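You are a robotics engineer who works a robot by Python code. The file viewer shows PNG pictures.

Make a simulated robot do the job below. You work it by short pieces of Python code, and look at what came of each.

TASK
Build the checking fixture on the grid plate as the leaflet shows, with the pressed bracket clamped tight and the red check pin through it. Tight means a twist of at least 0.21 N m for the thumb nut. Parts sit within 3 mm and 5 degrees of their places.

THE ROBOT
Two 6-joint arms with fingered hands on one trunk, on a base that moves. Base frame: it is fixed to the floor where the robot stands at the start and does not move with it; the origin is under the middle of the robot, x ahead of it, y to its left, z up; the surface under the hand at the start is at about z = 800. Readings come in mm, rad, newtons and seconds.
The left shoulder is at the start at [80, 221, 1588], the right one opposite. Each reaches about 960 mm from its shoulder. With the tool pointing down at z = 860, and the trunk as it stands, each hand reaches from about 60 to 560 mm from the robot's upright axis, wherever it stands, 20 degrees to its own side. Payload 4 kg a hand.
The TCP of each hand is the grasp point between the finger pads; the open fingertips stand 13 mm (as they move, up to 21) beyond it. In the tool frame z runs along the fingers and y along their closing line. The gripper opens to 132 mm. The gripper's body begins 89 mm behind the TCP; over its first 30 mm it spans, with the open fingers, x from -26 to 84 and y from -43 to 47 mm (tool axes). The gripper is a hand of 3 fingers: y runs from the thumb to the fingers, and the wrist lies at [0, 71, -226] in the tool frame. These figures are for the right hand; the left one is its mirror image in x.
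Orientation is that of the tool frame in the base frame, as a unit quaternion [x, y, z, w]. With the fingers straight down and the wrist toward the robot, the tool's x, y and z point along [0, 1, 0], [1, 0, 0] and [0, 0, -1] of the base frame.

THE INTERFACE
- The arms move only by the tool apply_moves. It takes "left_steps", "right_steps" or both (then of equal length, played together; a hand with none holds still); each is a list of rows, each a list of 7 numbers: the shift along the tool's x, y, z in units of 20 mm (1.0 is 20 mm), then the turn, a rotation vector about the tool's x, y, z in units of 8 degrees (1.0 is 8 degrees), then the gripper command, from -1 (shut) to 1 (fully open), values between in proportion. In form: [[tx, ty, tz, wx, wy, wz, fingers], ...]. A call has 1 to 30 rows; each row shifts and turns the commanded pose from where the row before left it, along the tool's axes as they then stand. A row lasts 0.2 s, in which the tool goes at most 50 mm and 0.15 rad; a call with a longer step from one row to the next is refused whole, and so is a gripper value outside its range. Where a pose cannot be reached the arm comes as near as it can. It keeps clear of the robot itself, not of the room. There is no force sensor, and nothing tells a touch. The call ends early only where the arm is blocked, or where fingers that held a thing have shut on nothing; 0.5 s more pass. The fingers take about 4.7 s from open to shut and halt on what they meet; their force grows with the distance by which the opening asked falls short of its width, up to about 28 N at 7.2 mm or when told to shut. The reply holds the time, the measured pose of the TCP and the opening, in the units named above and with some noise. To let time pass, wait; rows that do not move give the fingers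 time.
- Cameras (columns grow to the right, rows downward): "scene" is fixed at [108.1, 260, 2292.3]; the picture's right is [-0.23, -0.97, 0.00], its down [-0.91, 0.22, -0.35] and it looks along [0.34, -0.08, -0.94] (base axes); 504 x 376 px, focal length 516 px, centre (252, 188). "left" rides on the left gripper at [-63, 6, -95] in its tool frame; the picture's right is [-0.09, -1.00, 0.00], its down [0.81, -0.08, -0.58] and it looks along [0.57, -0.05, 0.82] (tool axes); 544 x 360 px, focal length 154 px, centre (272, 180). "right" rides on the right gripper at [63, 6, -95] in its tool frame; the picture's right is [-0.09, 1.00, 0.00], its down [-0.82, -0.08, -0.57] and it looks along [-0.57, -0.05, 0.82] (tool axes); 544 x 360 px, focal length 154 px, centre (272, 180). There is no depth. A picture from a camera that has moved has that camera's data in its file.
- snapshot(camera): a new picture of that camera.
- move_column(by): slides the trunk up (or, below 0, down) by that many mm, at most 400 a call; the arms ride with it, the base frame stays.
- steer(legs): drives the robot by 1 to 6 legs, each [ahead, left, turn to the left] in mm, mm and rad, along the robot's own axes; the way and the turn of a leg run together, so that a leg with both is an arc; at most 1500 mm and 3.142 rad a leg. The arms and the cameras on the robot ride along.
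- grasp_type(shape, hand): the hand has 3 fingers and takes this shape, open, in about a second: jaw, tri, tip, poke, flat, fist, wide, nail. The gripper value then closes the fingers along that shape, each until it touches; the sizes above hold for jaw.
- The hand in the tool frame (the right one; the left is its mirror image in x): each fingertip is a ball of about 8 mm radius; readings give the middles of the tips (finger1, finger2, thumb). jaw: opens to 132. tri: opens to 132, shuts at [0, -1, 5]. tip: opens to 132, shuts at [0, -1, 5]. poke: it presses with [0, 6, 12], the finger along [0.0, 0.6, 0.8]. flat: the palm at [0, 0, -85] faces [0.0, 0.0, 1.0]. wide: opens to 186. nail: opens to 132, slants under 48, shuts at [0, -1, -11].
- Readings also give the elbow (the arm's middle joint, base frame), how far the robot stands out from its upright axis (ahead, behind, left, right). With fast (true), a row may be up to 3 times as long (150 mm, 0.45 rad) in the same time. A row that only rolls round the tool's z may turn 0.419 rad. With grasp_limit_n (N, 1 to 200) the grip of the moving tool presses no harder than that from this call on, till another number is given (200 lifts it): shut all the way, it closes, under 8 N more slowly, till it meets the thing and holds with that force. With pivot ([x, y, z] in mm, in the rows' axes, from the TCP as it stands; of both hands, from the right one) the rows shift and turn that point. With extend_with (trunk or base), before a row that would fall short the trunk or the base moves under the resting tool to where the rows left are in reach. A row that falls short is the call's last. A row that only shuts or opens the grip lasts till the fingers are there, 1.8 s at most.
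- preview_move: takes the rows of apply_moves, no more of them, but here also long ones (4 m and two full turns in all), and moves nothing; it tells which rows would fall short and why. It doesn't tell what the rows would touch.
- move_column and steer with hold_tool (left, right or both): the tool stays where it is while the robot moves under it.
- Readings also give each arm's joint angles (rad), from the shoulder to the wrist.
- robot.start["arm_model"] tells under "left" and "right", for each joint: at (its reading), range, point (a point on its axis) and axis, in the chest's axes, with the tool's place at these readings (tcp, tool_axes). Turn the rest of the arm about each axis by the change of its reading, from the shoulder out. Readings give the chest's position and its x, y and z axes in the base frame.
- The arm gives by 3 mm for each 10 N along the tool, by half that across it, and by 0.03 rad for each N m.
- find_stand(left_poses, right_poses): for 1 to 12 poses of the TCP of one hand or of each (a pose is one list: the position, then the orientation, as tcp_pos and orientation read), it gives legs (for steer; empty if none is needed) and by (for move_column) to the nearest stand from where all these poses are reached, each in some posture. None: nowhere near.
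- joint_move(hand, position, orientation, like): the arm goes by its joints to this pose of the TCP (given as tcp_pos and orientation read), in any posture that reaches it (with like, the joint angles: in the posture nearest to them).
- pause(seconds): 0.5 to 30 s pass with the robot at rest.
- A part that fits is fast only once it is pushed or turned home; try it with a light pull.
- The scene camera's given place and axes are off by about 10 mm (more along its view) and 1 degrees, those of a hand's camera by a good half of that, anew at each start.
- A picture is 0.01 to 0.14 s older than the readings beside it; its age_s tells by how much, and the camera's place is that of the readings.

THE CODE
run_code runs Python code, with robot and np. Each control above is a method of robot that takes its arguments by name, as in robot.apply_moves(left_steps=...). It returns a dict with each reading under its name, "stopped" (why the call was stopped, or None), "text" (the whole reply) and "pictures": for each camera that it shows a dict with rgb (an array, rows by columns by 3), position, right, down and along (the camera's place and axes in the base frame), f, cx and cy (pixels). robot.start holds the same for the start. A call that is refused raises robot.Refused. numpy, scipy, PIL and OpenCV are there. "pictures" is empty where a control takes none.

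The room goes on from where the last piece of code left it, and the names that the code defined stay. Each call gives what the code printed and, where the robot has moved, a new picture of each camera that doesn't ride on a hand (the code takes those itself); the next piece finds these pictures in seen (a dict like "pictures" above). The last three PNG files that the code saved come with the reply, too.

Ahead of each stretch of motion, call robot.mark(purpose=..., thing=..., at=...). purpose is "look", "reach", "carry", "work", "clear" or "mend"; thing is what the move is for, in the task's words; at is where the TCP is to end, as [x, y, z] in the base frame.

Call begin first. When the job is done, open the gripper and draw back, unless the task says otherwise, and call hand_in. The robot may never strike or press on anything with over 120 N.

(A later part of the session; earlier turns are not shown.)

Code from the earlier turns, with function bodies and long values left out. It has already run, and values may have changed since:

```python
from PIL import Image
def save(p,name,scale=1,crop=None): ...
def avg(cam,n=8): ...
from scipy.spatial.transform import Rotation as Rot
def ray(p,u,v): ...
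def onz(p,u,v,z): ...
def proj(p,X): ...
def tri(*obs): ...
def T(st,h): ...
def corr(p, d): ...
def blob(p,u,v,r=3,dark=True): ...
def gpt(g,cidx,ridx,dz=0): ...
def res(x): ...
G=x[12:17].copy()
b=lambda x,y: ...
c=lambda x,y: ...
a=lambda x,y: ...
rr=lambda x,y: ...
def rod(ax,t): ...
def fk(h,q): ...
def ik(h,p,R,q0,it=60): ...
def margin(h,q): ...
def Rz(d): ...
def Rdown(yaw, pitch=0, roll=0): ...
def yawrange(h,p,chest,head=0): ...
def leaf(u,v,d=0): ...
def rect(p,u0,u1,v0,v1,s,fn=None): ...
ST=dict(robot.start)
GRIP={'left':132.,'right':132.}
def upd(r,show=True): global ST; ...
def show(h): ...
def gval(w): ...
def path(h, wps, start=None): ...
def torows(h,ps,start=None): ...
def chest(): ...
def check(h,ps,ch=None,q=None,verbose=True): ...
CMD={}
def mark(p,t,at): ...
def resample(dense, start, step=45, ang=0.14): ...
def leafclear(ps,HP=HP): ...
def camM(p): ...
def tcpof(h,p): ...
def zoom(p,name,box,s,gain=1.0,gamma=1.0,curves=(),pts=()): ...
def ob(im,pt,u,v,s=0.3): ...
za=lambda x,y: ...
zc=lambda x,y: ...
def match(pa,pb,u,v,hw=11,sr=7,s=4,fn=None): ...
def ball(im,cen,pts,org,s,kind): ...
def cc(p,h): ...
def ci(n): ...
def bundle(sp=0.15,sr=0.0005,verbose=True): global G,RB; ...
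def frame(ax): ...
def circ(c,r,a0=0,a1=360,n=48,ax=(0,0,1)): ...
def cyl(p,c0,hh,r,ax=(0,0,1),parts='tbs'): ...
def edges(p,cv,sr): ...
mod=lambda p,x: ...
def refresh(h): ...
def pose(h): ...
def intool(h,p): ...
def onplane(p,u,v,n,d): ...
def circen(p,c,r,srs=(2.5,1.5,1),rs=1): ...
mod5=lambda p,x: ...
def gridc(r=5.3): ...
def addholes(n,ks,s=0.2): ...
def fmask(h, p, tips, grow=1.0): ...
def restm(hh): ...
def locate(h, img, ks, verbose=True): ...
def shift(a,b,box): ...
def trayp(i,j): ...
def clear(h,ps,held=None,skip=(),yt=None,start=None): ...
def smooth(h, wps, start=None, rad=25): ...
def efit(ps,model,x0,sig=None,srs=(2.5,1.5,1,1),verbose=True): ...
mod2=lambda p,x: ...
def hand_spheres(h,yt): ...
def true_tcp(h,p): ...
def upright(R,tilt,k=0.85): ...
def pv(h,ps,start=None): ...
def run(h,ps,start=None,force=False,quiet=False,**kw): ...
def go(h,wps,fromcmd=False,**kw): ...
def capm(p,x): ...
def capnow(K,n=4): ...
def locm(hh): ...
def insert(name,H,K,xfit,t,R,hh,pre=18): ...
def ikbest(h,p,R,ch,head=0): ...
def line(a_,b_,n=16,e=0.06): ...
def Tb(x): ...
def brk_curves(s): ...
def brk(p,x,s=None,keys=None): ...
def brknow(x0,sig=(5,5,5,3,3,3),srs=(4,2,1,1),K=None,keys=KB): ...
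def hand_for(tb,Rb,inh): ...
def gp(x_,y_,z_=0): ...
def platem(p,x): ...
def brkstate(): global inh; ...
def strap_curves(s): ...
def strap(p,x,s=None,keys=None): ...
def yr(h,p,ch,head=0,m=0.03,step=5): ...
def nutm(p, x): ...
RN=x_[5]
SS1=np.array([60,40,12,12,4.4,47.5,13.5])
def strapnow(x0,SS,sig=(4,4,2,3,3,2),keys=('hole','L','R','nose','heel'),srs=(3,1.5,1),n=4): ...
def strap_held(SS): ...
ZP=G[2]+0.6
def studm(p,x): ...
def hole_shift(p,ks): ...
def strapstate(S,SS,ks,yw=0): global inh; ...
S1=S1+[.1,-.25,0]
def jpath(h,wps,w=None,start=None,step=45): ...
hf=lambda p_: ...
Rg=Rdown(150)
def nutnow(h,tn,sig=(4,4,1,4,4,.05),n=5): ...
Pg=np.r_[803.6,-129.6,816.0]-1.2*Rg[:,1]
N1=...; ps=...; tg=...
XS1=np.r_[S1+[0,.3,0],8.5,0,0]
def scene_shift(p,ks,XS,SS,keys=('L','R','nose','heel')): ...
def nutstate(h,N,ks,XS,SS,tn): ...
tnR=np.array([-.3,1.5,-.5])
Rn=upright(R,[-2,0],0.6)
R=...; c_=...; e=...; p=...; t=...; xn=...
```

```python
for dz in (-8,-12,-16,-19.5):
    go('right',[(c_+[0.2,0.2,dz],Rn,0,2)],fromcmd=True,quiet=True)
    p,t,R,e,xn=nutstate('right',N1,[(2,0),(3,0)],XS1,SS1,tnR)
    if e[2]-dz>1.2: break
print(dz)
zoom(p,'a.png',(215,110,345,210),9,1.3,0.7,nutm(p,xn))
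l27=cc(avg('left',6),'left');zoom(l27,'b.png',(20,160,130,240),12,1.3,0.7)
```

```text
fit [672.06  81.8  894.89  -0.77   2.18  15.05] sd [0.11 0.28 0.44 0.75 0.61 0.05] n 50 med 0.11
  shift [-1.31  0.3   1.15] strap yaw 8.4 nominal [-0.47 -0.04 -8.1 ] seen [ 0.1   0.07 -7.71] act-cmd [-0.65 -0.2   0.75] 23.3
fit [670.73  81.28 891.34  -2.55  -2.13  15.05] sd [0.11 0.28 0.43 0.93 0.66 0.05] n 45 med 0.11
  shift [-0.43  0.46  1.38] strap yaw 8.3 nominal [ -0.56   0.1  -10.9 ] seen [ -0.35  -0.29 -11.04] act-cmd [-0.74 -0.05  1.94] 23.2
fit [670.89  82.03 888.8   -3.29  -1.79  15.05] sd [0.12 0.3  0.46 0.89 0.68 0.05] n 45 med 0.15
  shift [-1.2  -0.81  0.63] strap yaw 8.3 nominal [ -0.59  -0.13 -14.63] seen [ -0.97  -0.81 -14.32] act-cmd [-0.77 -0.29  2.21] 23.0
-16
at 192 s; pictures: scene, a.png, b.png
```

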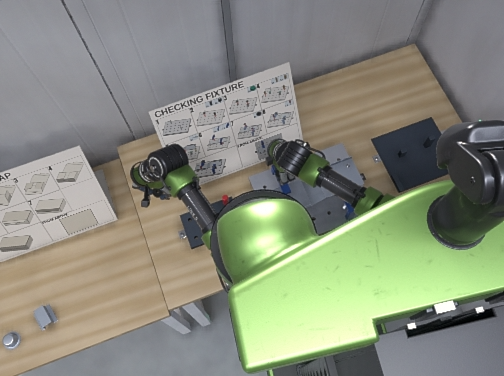

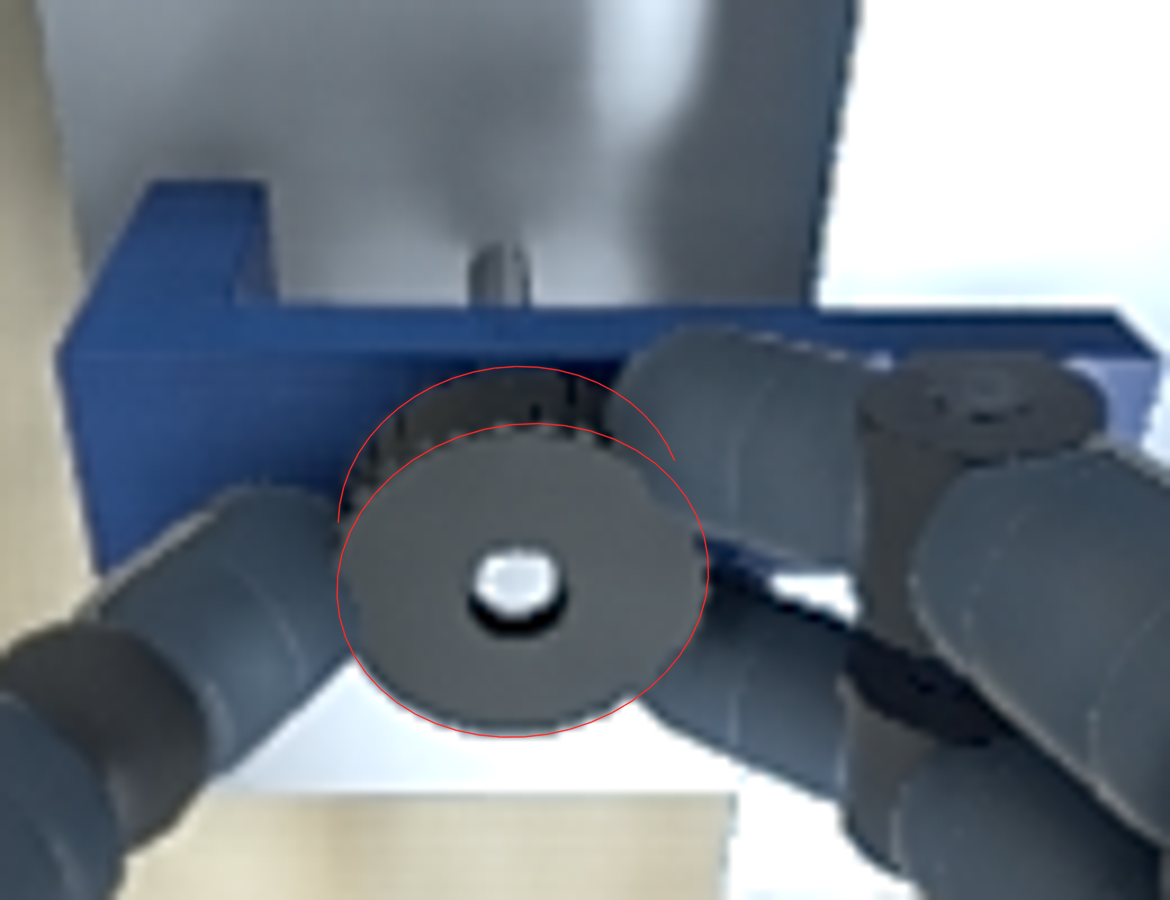

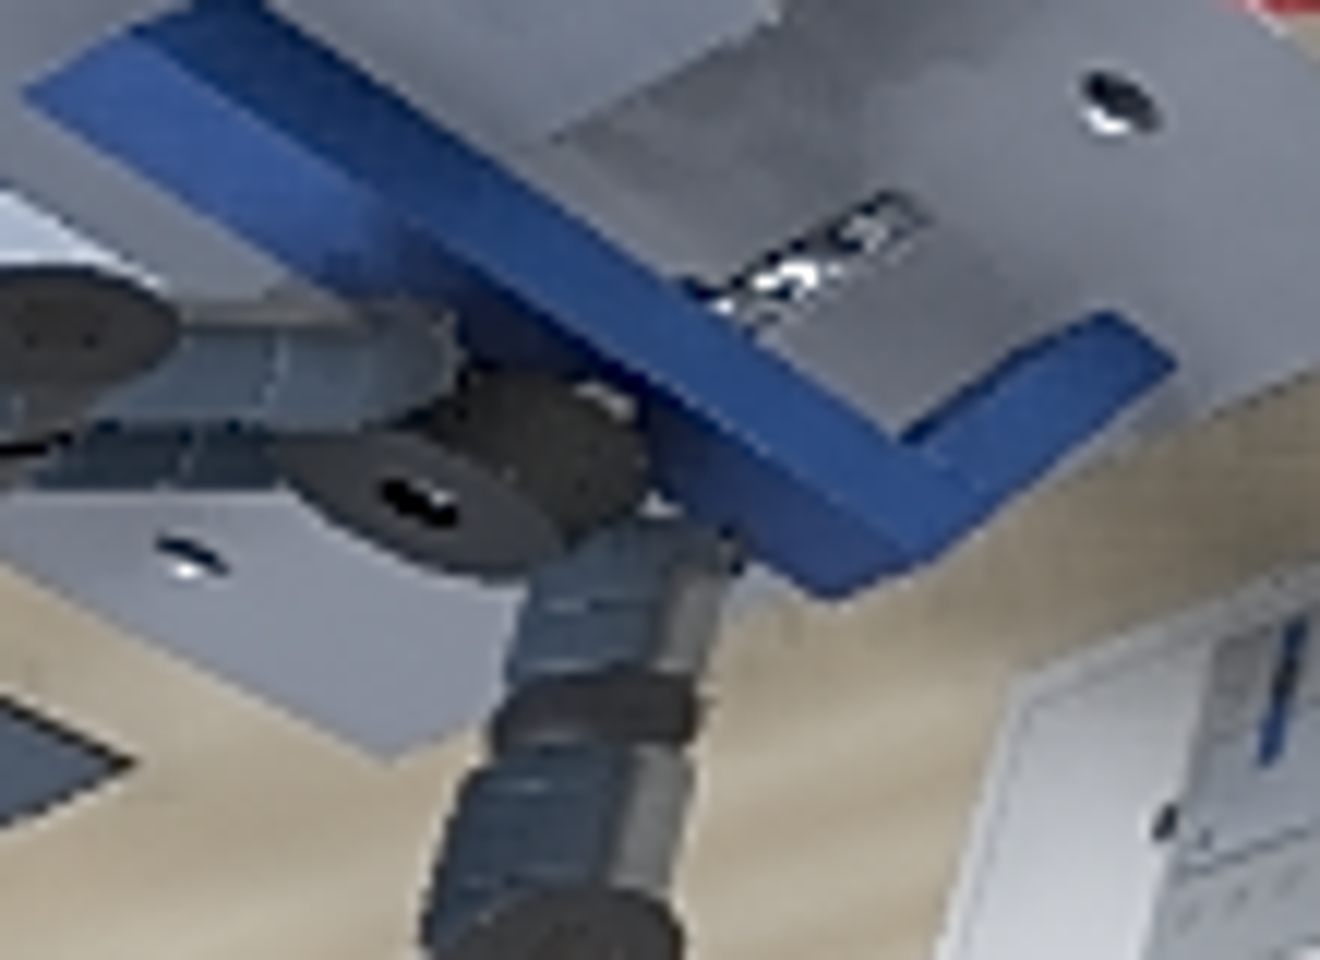

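```python
def turn_ps(h,deg,dz,tn,w,per=8.3,start=None):
    t0,R0=start or CMD[h];A=t0+R0@tn;n=int(np.ceil(abs(deg)/per));out=[]
    for i in range(1,n+1):
        Q=Rz(deg*i/n);out.append((A+Q@(t0-A)+[0,0,dz*i/n],Q@R0,w))
    return out
ps=path('right',[(CMD['right'][0]+[0.2,0,-1.5],Rn,0,2)],CMD['right']);ps+=turn_ps('right',-97,-0.3,tnR,0,start=ps[-1][:2])
run('right',ps,CMD['right'])
p,t,R,e,xn=nutstate('right',N1,[(2,0),(3,0),(4,0)],XS1,SS1,tnR)
zoom(p,'a.png',(200,60,360,220),7,1.3,0.7,nutm(p,xn))
l27=cc(avg('left',6),'left');zoom(l27,'b.png',(20,160,130,240),9,1.3,0.7)
ps=turn_ps('right',-222,-0.8,tnR,0);check('right',ps);pv('right',ps,CMD['right'])
```

```text
check right 13 rows margin 0.28 err 0.0001 maxdq 0.19 [-0.76  0.5   0.82 -0.54 -1.73 -0.91]
right t 195.4 p [670.21  82.2  886.75] yaw 98.1 z [0.003, 0.016, -1.0] w 23.2 tips [[12.3, 15.8, 4.1], [-11.5, 17.6, 3.5], [0.6, -20.9, 2.5]] q [-0.77, 0.476, 0.0, 0.862, -0.548, -1.751, -0.925]
   err [-0.73  1.54  2.17] [-0.16  0.03  0.21]
fit [670.26  82.09 888.5    0.42   0.59  15.06] sd [0.27 0.11 0.46 0.7  1.01 0.05] n 50 med 0.08
  shift [ 0.12 -0.09  1.23] strap yaw 8.0 nominal [ -0.24   1.6  -15.24] seen [ -0.28  -0.03 -14.02] act-cmd [-0.62  1.45  3.4 ] 23.2
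check right 27 rows margin 0.14 err 0.0001 maxdq 0.20 [-0.6   0.17  1.29  0.32 -0.85  2.64]
every row is in reach
at 195 s; pictures: scene, a.png, b.png
```

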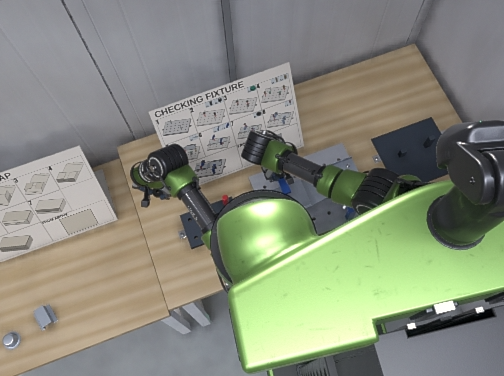

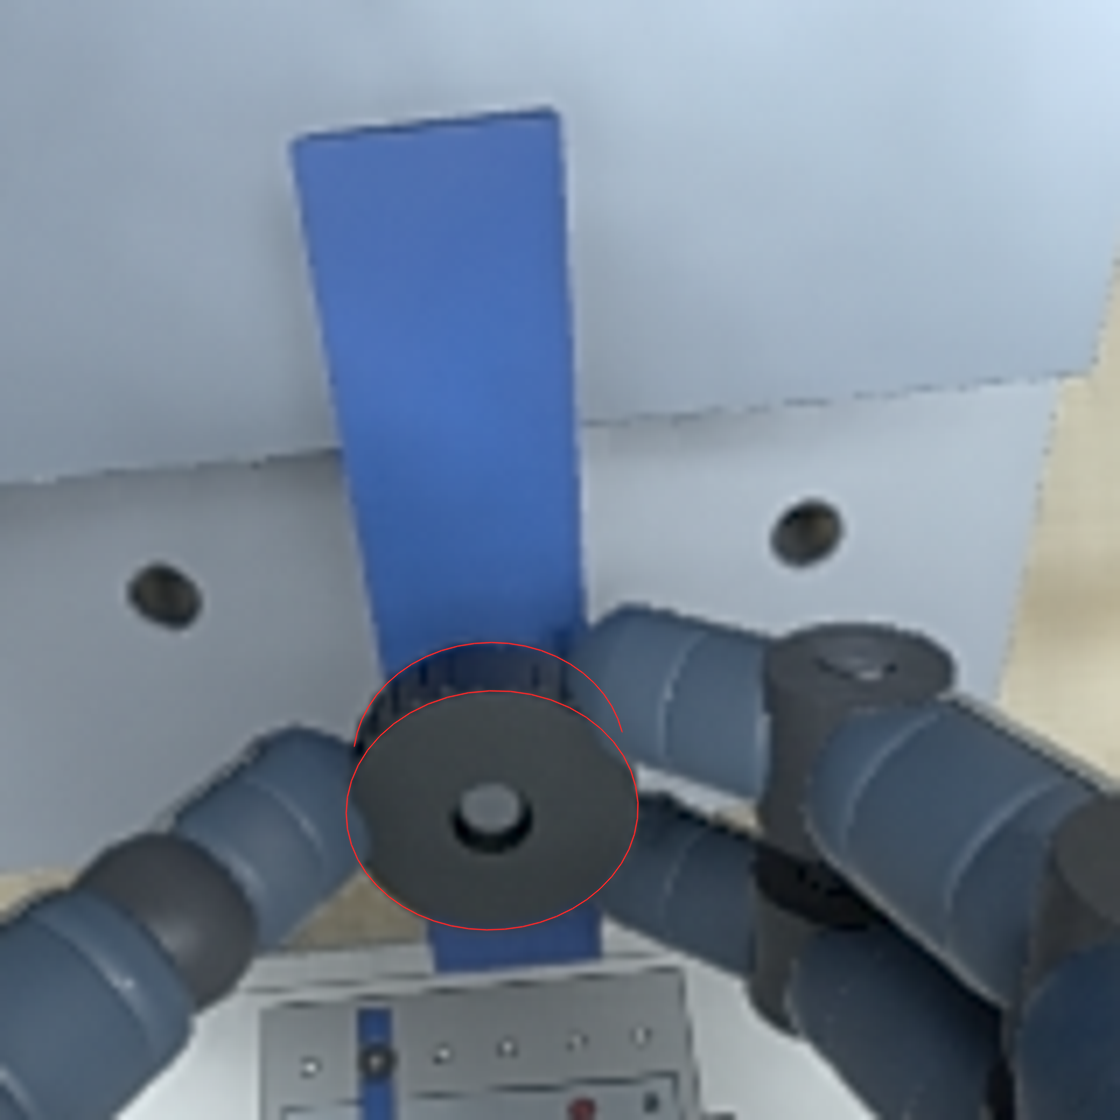

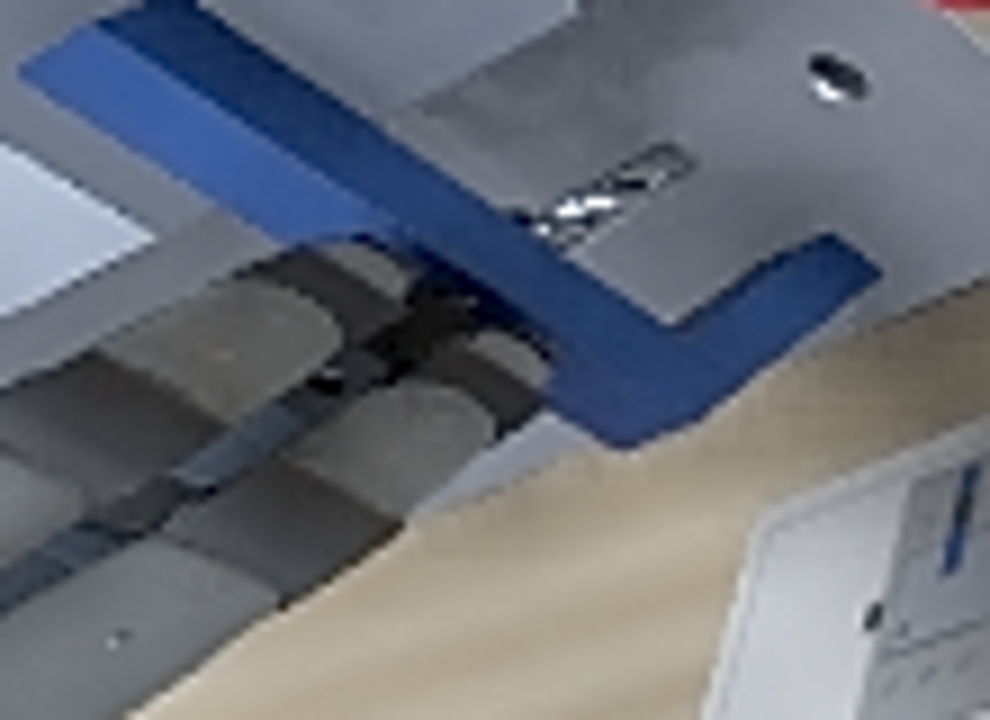

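```python
def stud_depth(p,N,name=None):
    zoom(p,name or 'c.png',(245,150,300,200),16,1.3,0.7,[],[np.r_[N[:2],N[2]-16.2]])
ps=turn_ps('right',-222,0,tnR,0)
ps=[(p_+np.array([0.2,-0.6,0])*min(1,(i+1)/4),R_,w) for i,(p_,R_,w) in enumerate(ps)]
run('right',ps,CMD['right'])
p,t,R,e,xn=nutstate('right',N1,[(2,0),(3,0)],XS1,SS1,tnR)
zoom(p,'a.png',(0,0,544,360),2.5,1.1,0.8,nutm(p,xn)+gridc());stud_depth(p,N1)
l27=cc(avg('left',6),'left');zoom(l27,'b.png',(20,160,130,240),9,1.3,0.7)
```

```text
check right 27 rows margin 0.14 err 0.0001 maxdq 0.20 [-0.6   0.17  1.3   0.32 -0.85  2.64]
right t 201.4 p [671.49  84.18 887.15] yaw -124.0 z [-0.017, -0.007, -1.0] w 22.8 tips [[11.8, 18.6, 4.6], [-11.9, 17.6, 5.4], [0.2, -18.9, 2.6]] q [-0.606, 0.155, 0.0, 1.328, 0.312, -0.862, 2.642]
   err [-0.83  1.53  2.57] [0.21 0.12 0.14]
fit [669.82  82.81 888.19  -0.54  -1.26  15.05] sd [0.25 0.17 0.44 0.55 0.77 0.05] n 51 med 0.14
  shift [ 0.93 -1.74  0.65] strap yaw 7.9 nominal [  0.69  -0.66 -15.42] seen [  0.09  -0.96 -14.91] act-cmd [ 0.1  -0.21  3.22] 22.8
at 201 s; pictures: scene, a.png, c.png, b.png
```

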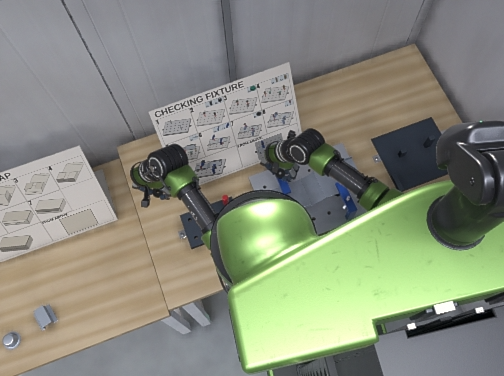

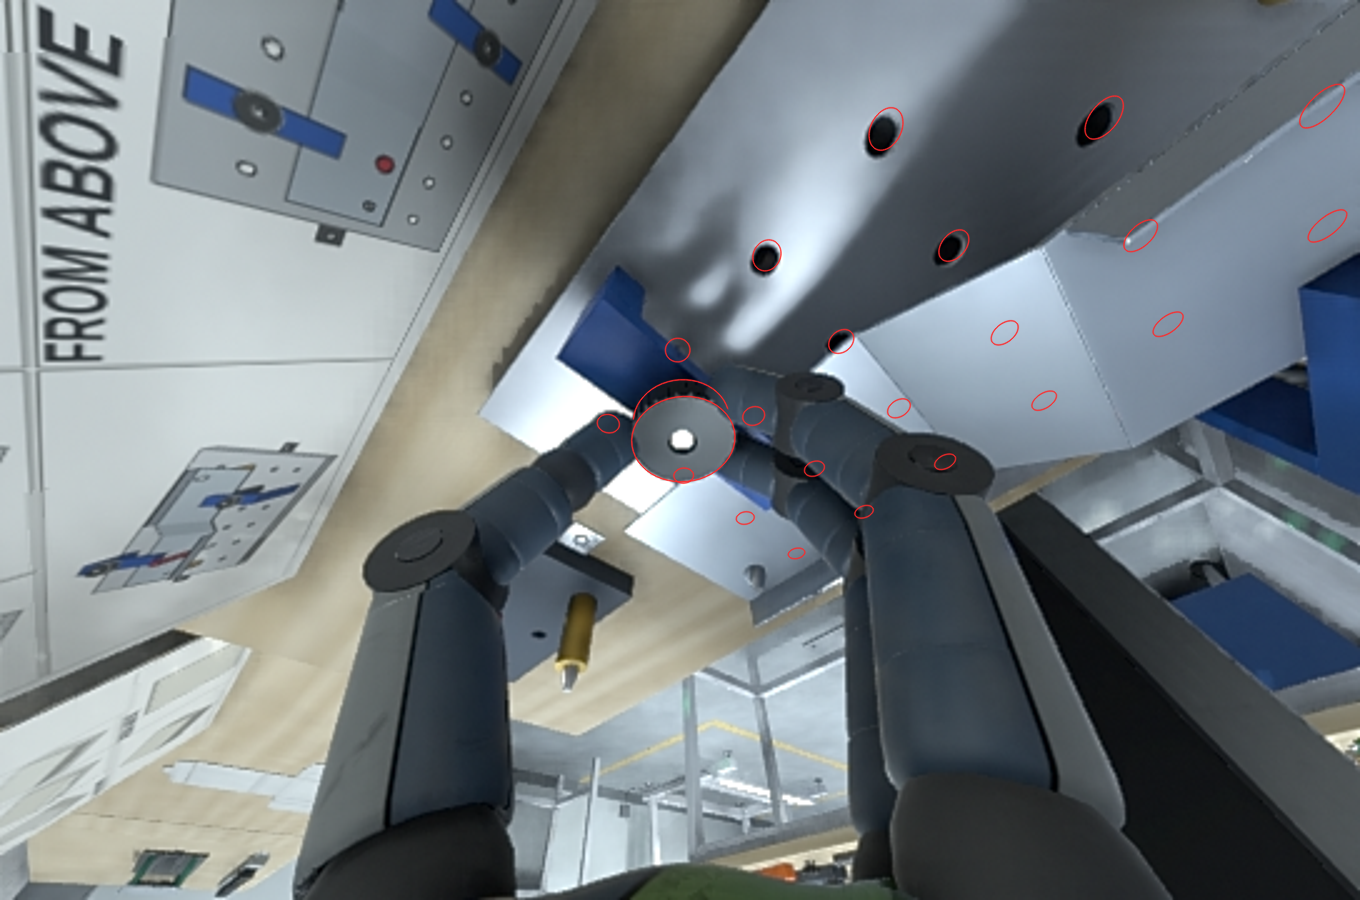

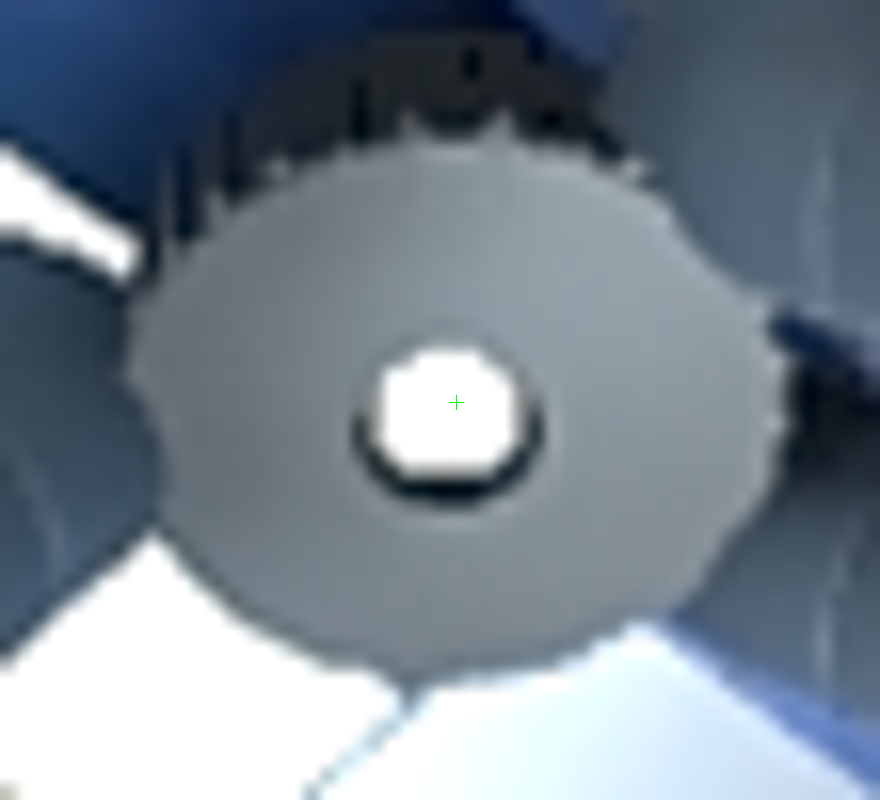

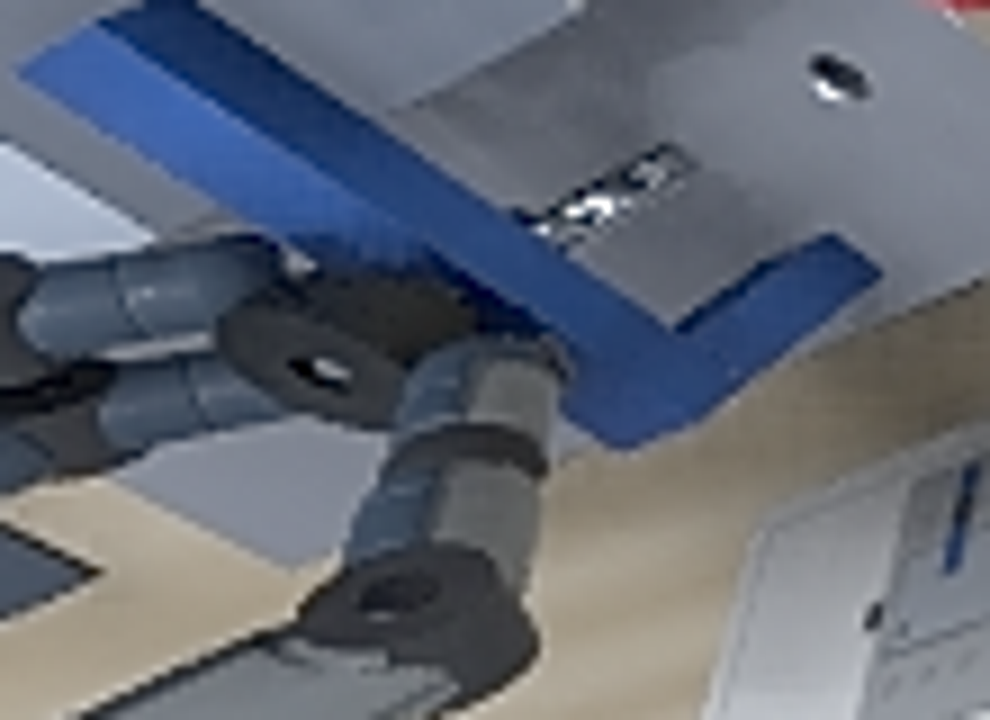

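```python
PIV={'right':np.array([-0.3,1.2,0]),'left':np.array([1.0,1.2,0])}
def roll(h,deg,dz,w,per=16,pre=(),post=(),**kw):
    # deg: turn about base z (tool z points down); pure rolls about the nut's axis
    n=int(np.ceil(abs(deg)/per));rows=[[0,0,-z_/20,0,0,0,gval(w_)] for z_,w_ in pre]+[[0,0,-dz/n/20,0,0,-deg/n/8,gval(w)]]*n+[[0,0,-z_/20,0,0,0,gval(w_)] for z_,w_ in post]
    r=upd(robot.apply_moves(**{h+'_steps':rows},pivot=PIV[h].tolist(),**kw))
    if r.get('stopped') or 'out of reach' in r['text']: print(r['text']);raise RuntimeError('ended early')
    t0,R0=CMD[h];R1=R0@Rz(-deg);CMD[h]=(t0+R0@PIV[h]-R1@PIV[h]-R0[:,2]*(dz+sum(z_ for z_,_ in (*pre,*post))),R1);GRIP[h]=post[-1][1] if post else w
    return r
def nutz(p,N,sh=np.zeros(3)):
    x=efit([p],lambda p,x:nutm(p,np.r_[x[:3],0,0,RN])[:1],np.r_[N[:2]+sh[:2],N[2]+sh[2]],[.3,.3,3],verbose=False,srs=(3,1.5,1));return x[2]-sh[2]
A=CMD['right'][0]+CMD['right'][1]@tnR;Rv=Rdown(-124)
A=A+[0,0,2.3]
go('right',[(A-Rv@PIV['right'],Rv,38,5),(None,None,38)],fromcmd=True,quiet=True);print(ST['right_width'],ST['time'])
roll('right',319,0,38);show('right')
p,t,R,e,xn=nutstate('right',N1,[(2,0),(3,0)],XS1,SS1,tnR)
zoom(p,'a.png',(215,110,345,210),9,1.3,0.7,nutm(p,xn))
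l27=cc(avg('left',6),'left');zoom(l27,'b.png',(20,160,130,240),12,1.3,0.7)
```

```text
37.6 202.4
right t 207.8 p [672.44  81.94 887.01] yaw -164.8 z [-0.001, 0.005, -1.0] w 36.8 tips [[12.9, 27.8, 5.9], [-12.1, 27.7, 5.9], [0.6, -27.7, 4.2]] q [-0.717, 0.147, 0.0, 1.337, -0.377, -0.871, -2.534]
fit [670.06  81.82 888.14  -0.91   0.83  15.05] sd [0.08 0.25 0.38 0.59 0.5  0.05] n 68 med 0.17
  shift [ 0.3  -0.25  1.81] strap yaw 9.7 nominal [  0.56  -0.45 -14.43] seen [ -0.29  -0.46 -13.8 ] act-cmd [0.27 0.09 1.41] 36.8
at 208 s; pictures: scene, a.png, b.png
```

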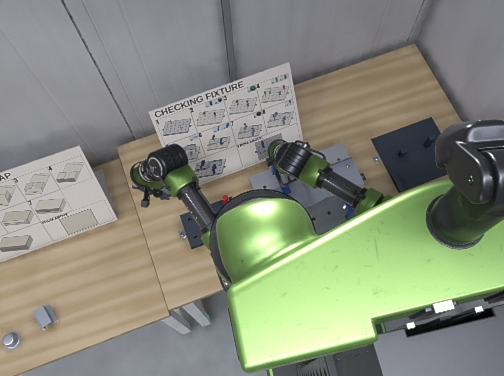

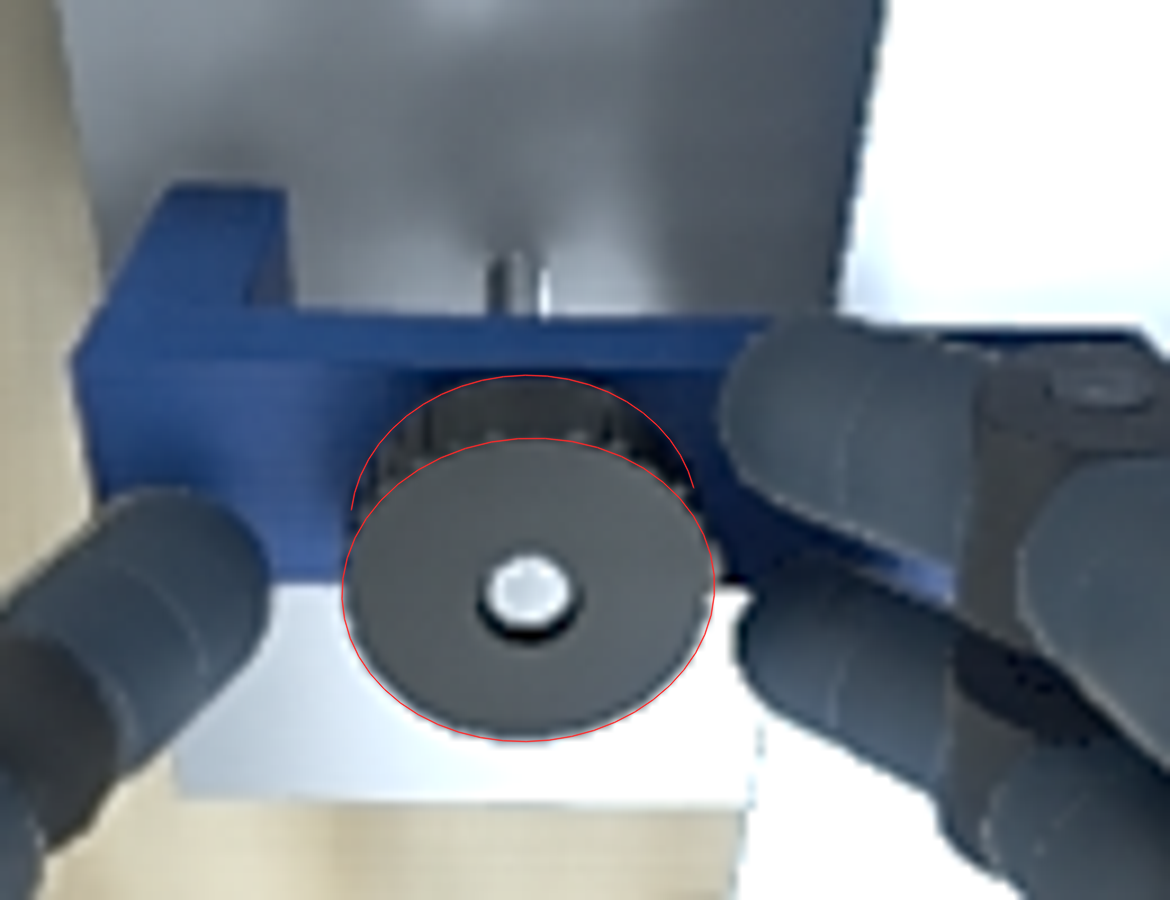

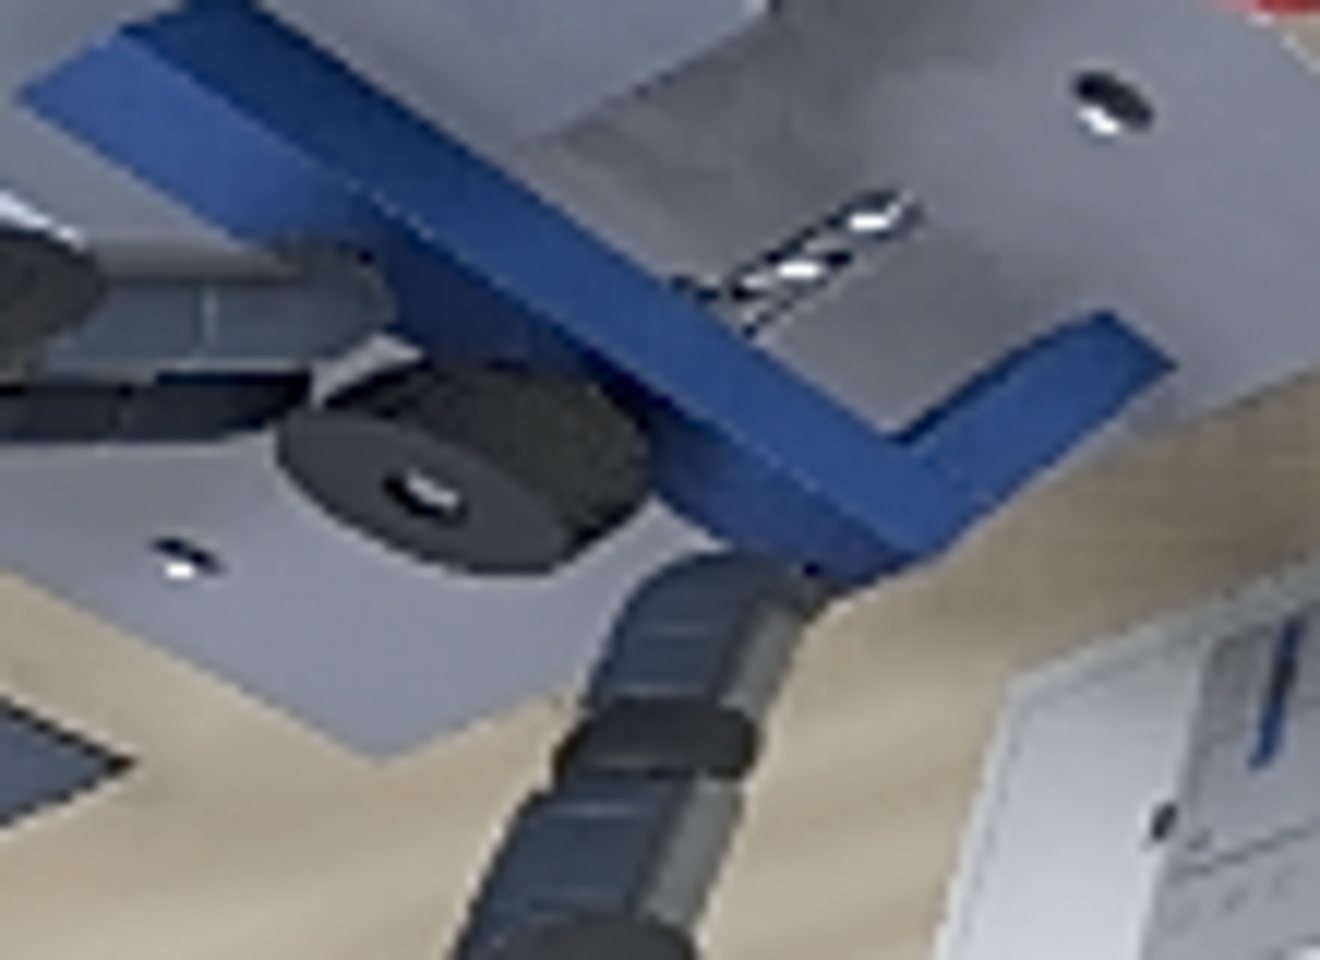

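```python
def strip(ims,name,box=(245,146,301,198),s=9):
    out=[]
    for p_ in ims:
        im=(255*(np.asarray(p_['rgb'],float)*1.5/255).clip(0,1)**0.6).astype(np.uint8);out.append(np.array(Image.fromarray(im).crop(box).resize(((box[2]-box[0])*s,(box[3]-box[1])*s),Image.BICUBIC)))
    Image.fromarray(np.hstack(out)).save(name)
def twist(h):
    tp=np.array(ST[h+'_fingertips']);t,R=pose(h)
    print('t',ST['time'],'tips',tp.tolist(),'skew %.1f'%(tp[:2,0].mean()-tp[2,0]),'yaw lag %.2f'%np.degrees(Rot.from_matrix(R@CMD[h][1].T).as_rotvec()[2]),'d',t-CMD[h][0])
ims=[]
roll('right',-160,-0.6,0,per=12,pre=[(0,0)],grasp_limit_n=15);twist('right');ims.append(avg('right',4))
roll('right',-159,-0.6,0,per=12);twist('right');ims.append(avg('right',4))
p,t,R,e,xn=nutstate('right',N1,[(2,0),(3,0)],XS1,SS1,tnR)
strip(ims,'a.png',s=12)
```

```text
t 212.2 tips [[11.3, 19.5, 4.9], [-11.5, 19.2, 5.2], [0.0, -19.1, 4.2]] skew -0.1 yaw lag 0.26 d [-0.42  0.99 -0.64]
t 215.6 tips [[12.3, 17.9, 4.7], [-11.5, 19.2, 5.2], [0.0, -19.1, 4.2]] skew 0.4 yaw lag 0.04 d [ 0.34  1.25 -0.71]
fit [671.31  82.38 886.71   3.51  -1.06  15.06] sd [0.26 0.18 0.45 0.66 0.95 0.05] n 44 med 0.13
  shift [-0.32 -1.11  0.07] strap yaw 8.1 nominal [  0.44  -0.56 -17.67] seen [  0.34  -0.76 -16.97] act-cmd [ 0.02  0.14 -0.64] 22.0
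at 216 s; pictures: scene, a.png
```

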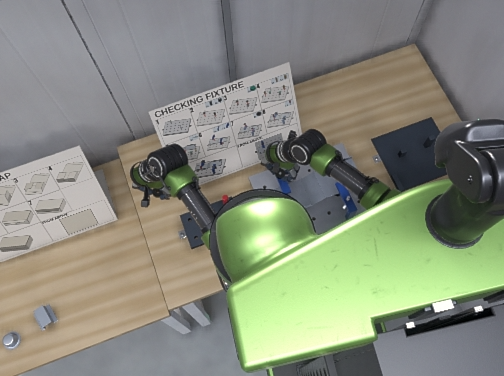

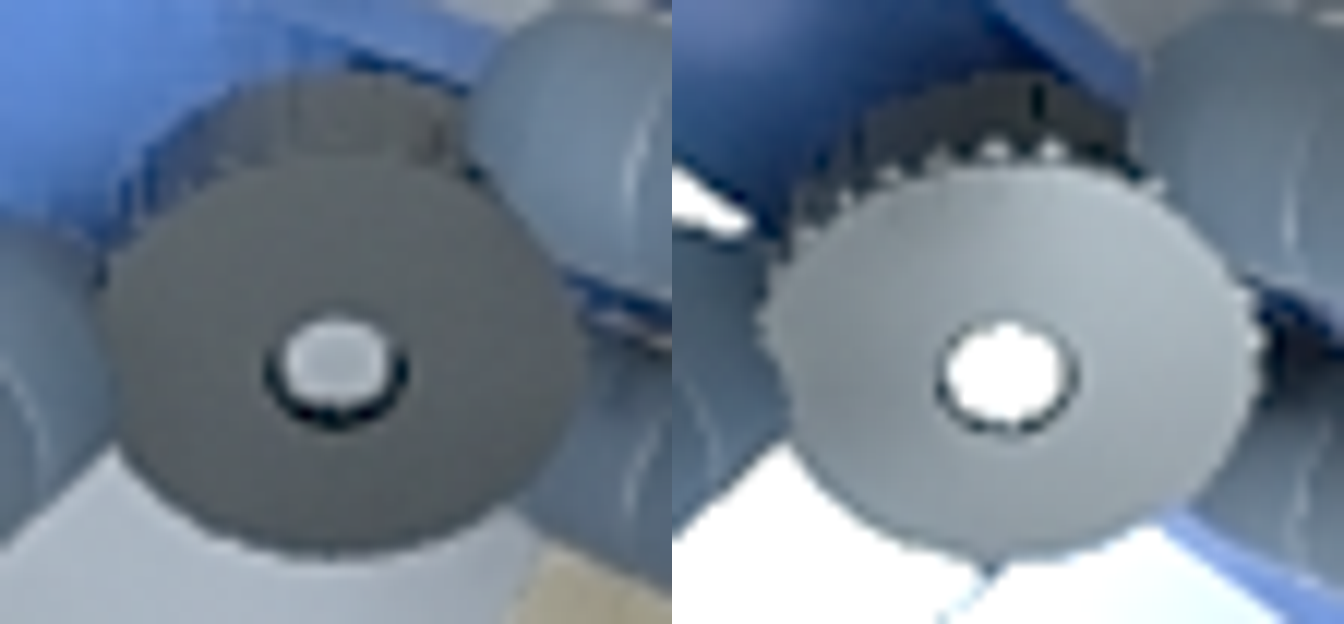

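```python
roll('right',319,0,38,per=20,pre=[(0,38),(2,38)],post=[(-1.2,38)])
p,t,R,e,xn=nutstate('right',N1,[(2,0),(3,0)],XS1,SS1,tnR);ims=[p]
l27=cc(avg('left',6),'left');zoom(l27,'b.png',(20,160,130,240),9,1.3,0.7)
roll('right',-160,-0.55,0,per=12,pre=[(0,0)]);twist('right');ims.append(avg('right',4))
roll('right',-159,-0.55,0,per=12);twist('right');ims.append(avg('right',4))
p,t,R,e,xn=nutstate('right',N1,[(2,0),(3,0)],XS1,SS1,tnR)
strip(ims,'a.png',s=9)
```

```text
fit [670.29  82.75 888.23  -0.83   1.57  15.02] sd [0.08 0.23 0.38 0.57 0.48 0.05] n 70 med 0.15
  shift [ 0.11 -1.42  0.94] strap yaw 9.6 nominal [  0.11  -1.2  -12.82] seen [ -0.25  -0.7  -14.58] act-cmd [-0.18 -0.67  3.42] 37.9
t 225.5 tips [[12.1, 18.4, 3.9], [-12.2, 18.7, 4.1], [0.4, -17.1, 4.2]] skew -0.4 yaw lag 0.31 d [-2.65  1.01  1.69]
t 228.8 tips [[12.1, 18.4, 3.9], [-12.2, 18.7, 4.1], [0.4, -17.1, 4.2]] skew -0.4 yaw lag 0.12 d [ 0.22  1.4  -0.22]
fit [670.61  82.26 885.2   -0.56   0.61  15.03] sd [0.25 0.19 0.48 0.63 0.84 0.05] n 44 med 0.11
  shift [-0.04 -0.76  1.12] strap yaw 8.6 nominal [  0.59  -0.06 -16.44] seen [ -0.09  -0.53 -17.43] act-cmd [0.18 0.64 0.9 ] 22.6
at 229 s; pictures: scene, b.png, a.png
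```

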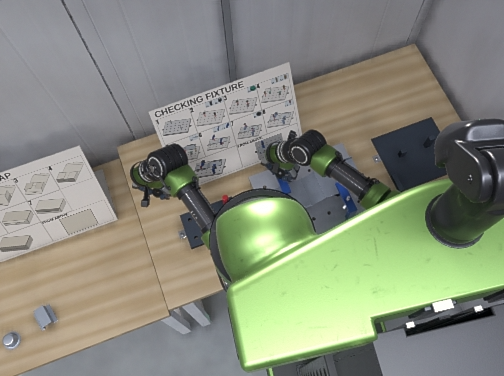

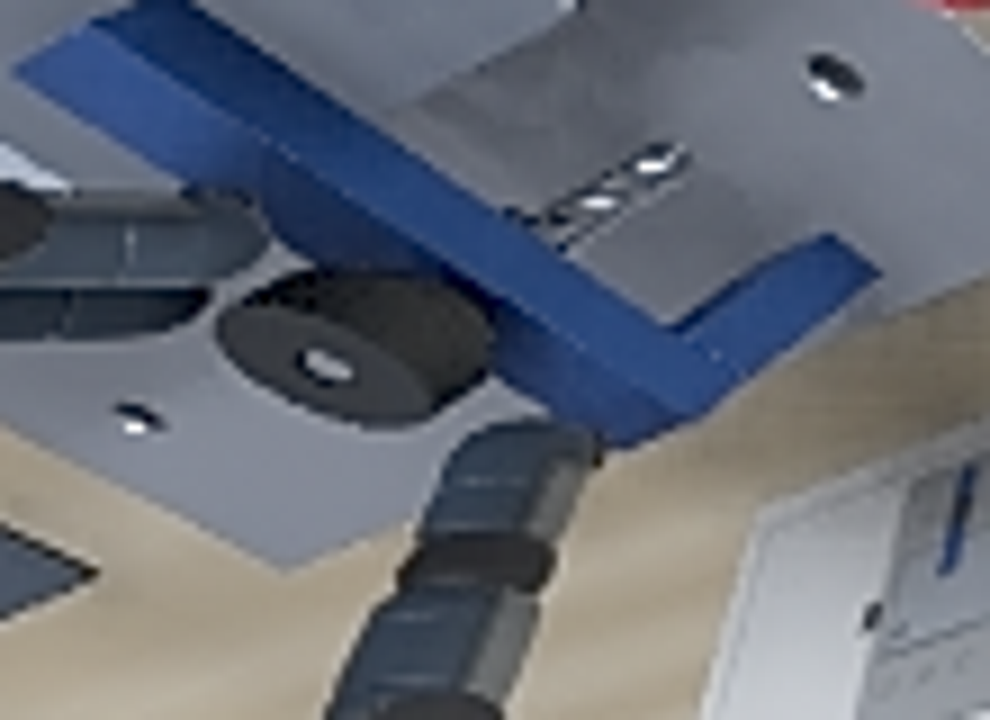

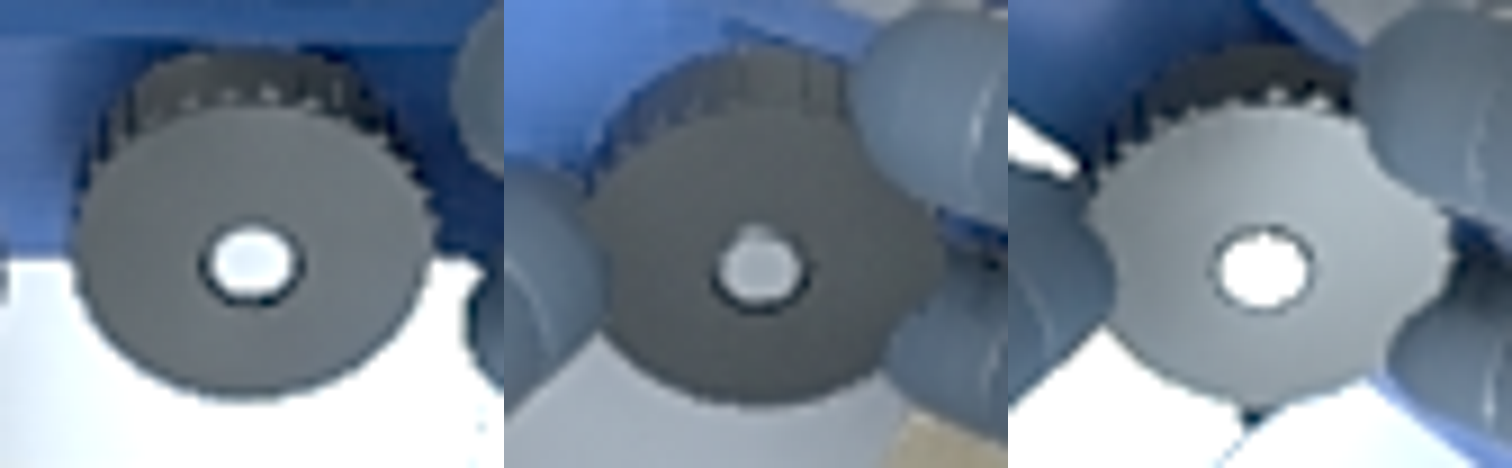

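```python
LH=[l27];RH=[ims[0]]
roll('right',319,-0.5,38,per=16,pre=[(0,38)])
p,t,R,e,xn=nutstate('right',N1,[(2,0),(3,0)],XS1,SS1,tnR);RH.append(p)
LH.append(cc(avg('left',8),'left'))
def left_nut(p_):
    def m(p,x):
        cs=[c__+x[:3] for c__ in strap({},XS1,SS1,['L','Lb','Lv','Lf','heel'])]
        return cs+cyl(p,np.r_[N1[:2]+x[4:6],XS1[2]+x[3]-10.3]+x[:3],10.3,RN)
    return efit([p_],m,[0,0,0,19,0,0],[2,2,2,3,.2,.2],srs=(2,1,1))
for p_ in LH: left_nut(p_)
strip(RH,'a.png',s=12);strip(LH,'b.png',(35,175,95,220),12)
```

```text
fit [670.48  81.19 887.5   -0.68   1.46  15.  ] sd [0.08 0.25 0.41 0.61 0.56 0.05] n 71 med 0.18
  shift [-0.06 -0.16  0.1 ] strap yaw 8.8 nominal [  0.77  -0.97 -13.67] seen [ -0.24  -1.01 -16.15] act-cmd [ 0.48 -0.43  4.18] 38.0
fit [-0.78  1.85  1.59 18.41 -0.07  0.03] sd [0.28 0.9  0.53 0.17 0.14 0.2 ] n 154 med 0.12
fit [-0.61  1.41  1.32 17.4  -0.12  0.01] sd [0.29 0.91 0.54 0.17 0.14 0.2 ] n 152 med 0.13
at 234 s; pictures: scene, a.png, b.png
```

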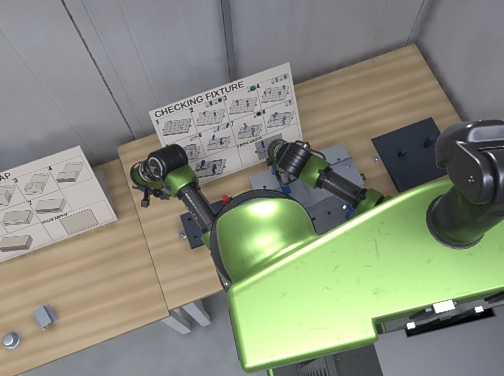

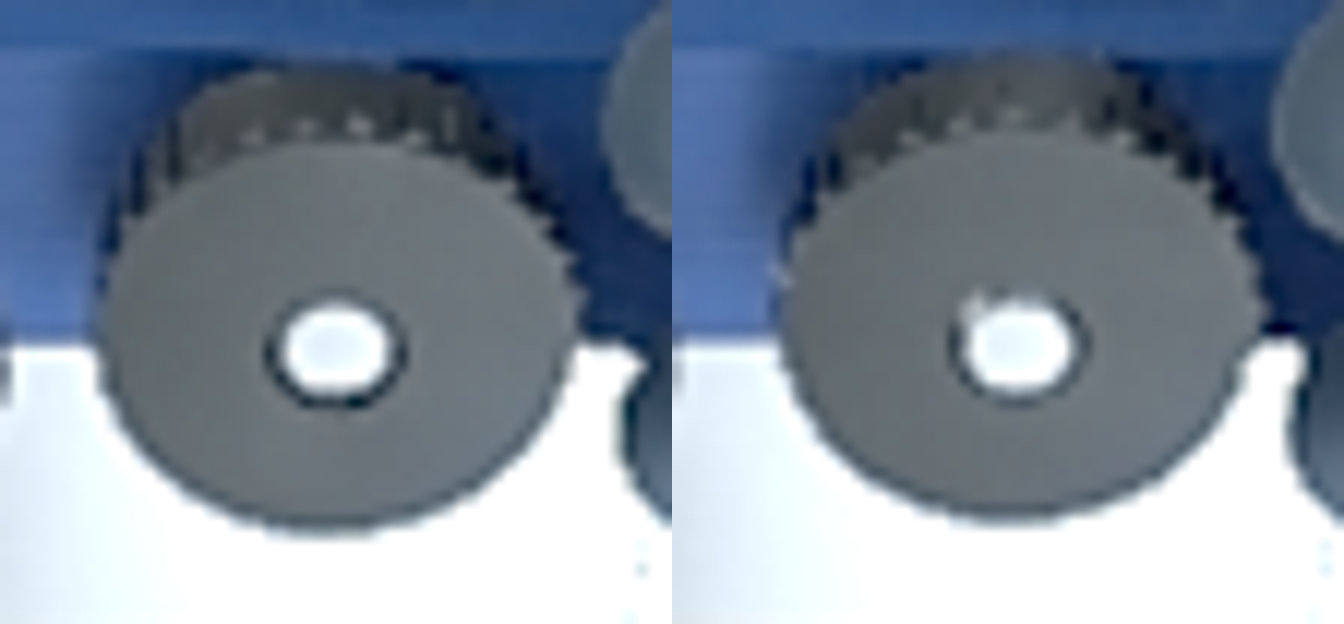

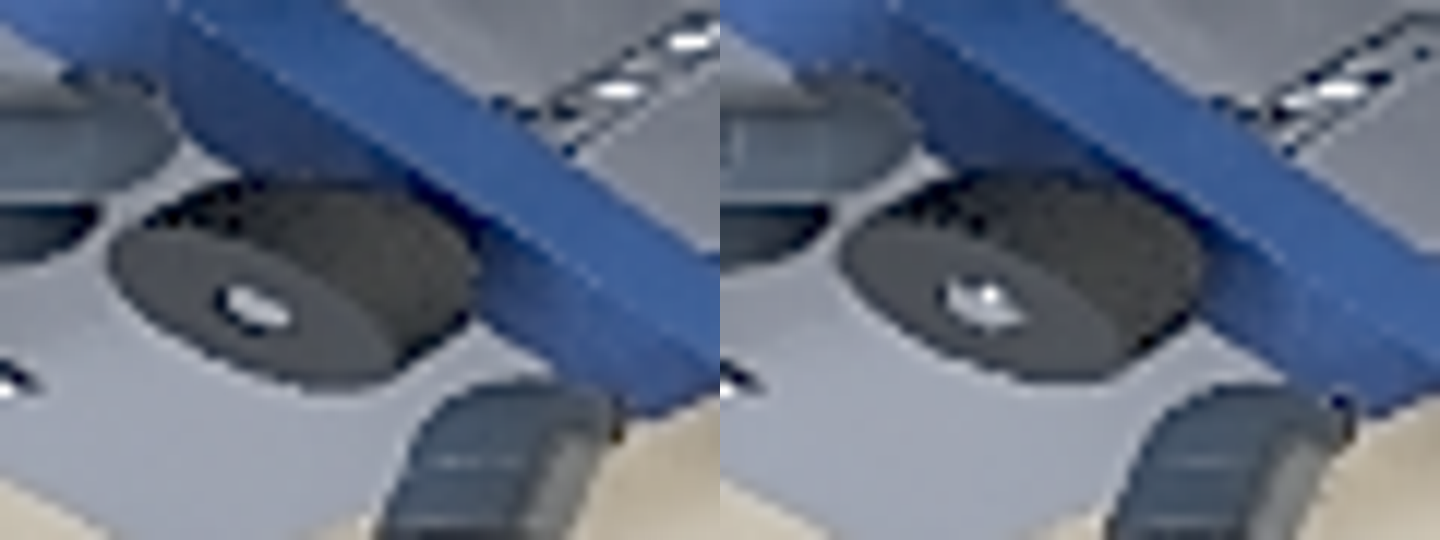

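```python
ims=[]
roll('right',-160,-0.55,0,per=12,pre=[(-2,38),(0,0)]);twist('right');ims.append(avg('right',4))
roll('right',-159,-0.55,0,per=12);twist('right');ims.append(avg('right',4))
p,t,R,e,xn=nutstate('right',N1,[(2,0),(3,0)],XS1,SS1,tnR);print(t)
roll('right',319,0,38,per=16,pre=[(0,38),(3,38)])
p,t,R,e,xn=nutstate('right',N1,[(2,0),(3,0)],XS1,SS1,tnR);RH.append(p);print(t)
LH.append(cc(avg('left',8),'left'));left_nut(LH[-1])
strip(ims+[p],'a.png',s=9)
```

```text
t 239.1 tips [[11.6, 18.2, 4.8], [-11.8, 17.8, 4.5], [0.7, -19.3, 3.1]] skew -0.8 yaw lag 0.06 d [-2.13  0.61  2.3 ]
t 242.6 tips [[11.6, 18.2, 4.8], [-11.8, 17.8, 4.5], [-0.1, -19.3, 2.5]] skew -0.0 yaw lag -0.03 d [-1.03  1.61  2.72]
fit [670.37  82.54 885.07  -0.5    1.72  15.04] sd [0.24 0.18 0.46 0.58 0.78 0.05] n 47 med 0.12
  shift [ 0.38 -0.92  0.14] strap yaw 8.3 nominal [ -0.23  -0.01 -18.08] seen [  0.1   -0.42 -18.54] act-cmd [-0.65  0.69  2.86] 22.5
[671.51  83.1  885.17]
fit [671.56  81.08 885.89  -0.71   1.49  14.99] sd [0.08 0.24 0.4  0.59 0.49 0.05] n 69 med 0.12
  shift [-1.11 -0.03  1.35] strap yaw 10.5 nominal [ -0.29  -0.51 -12.34] seen [ -0.2   -0.99 -16.51] act-cmd [-0.58  0.02  5.6 ] 38.0
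[671.89  81.62 890.91]
fit [-0.93  2.07  1.71 16.29 -0.04  0.06] sd [0.28 0.9  0.53 0.17 0.14 0.2 ] n 154 med 0.12
at 249 s; pictures: scene, a.png
```

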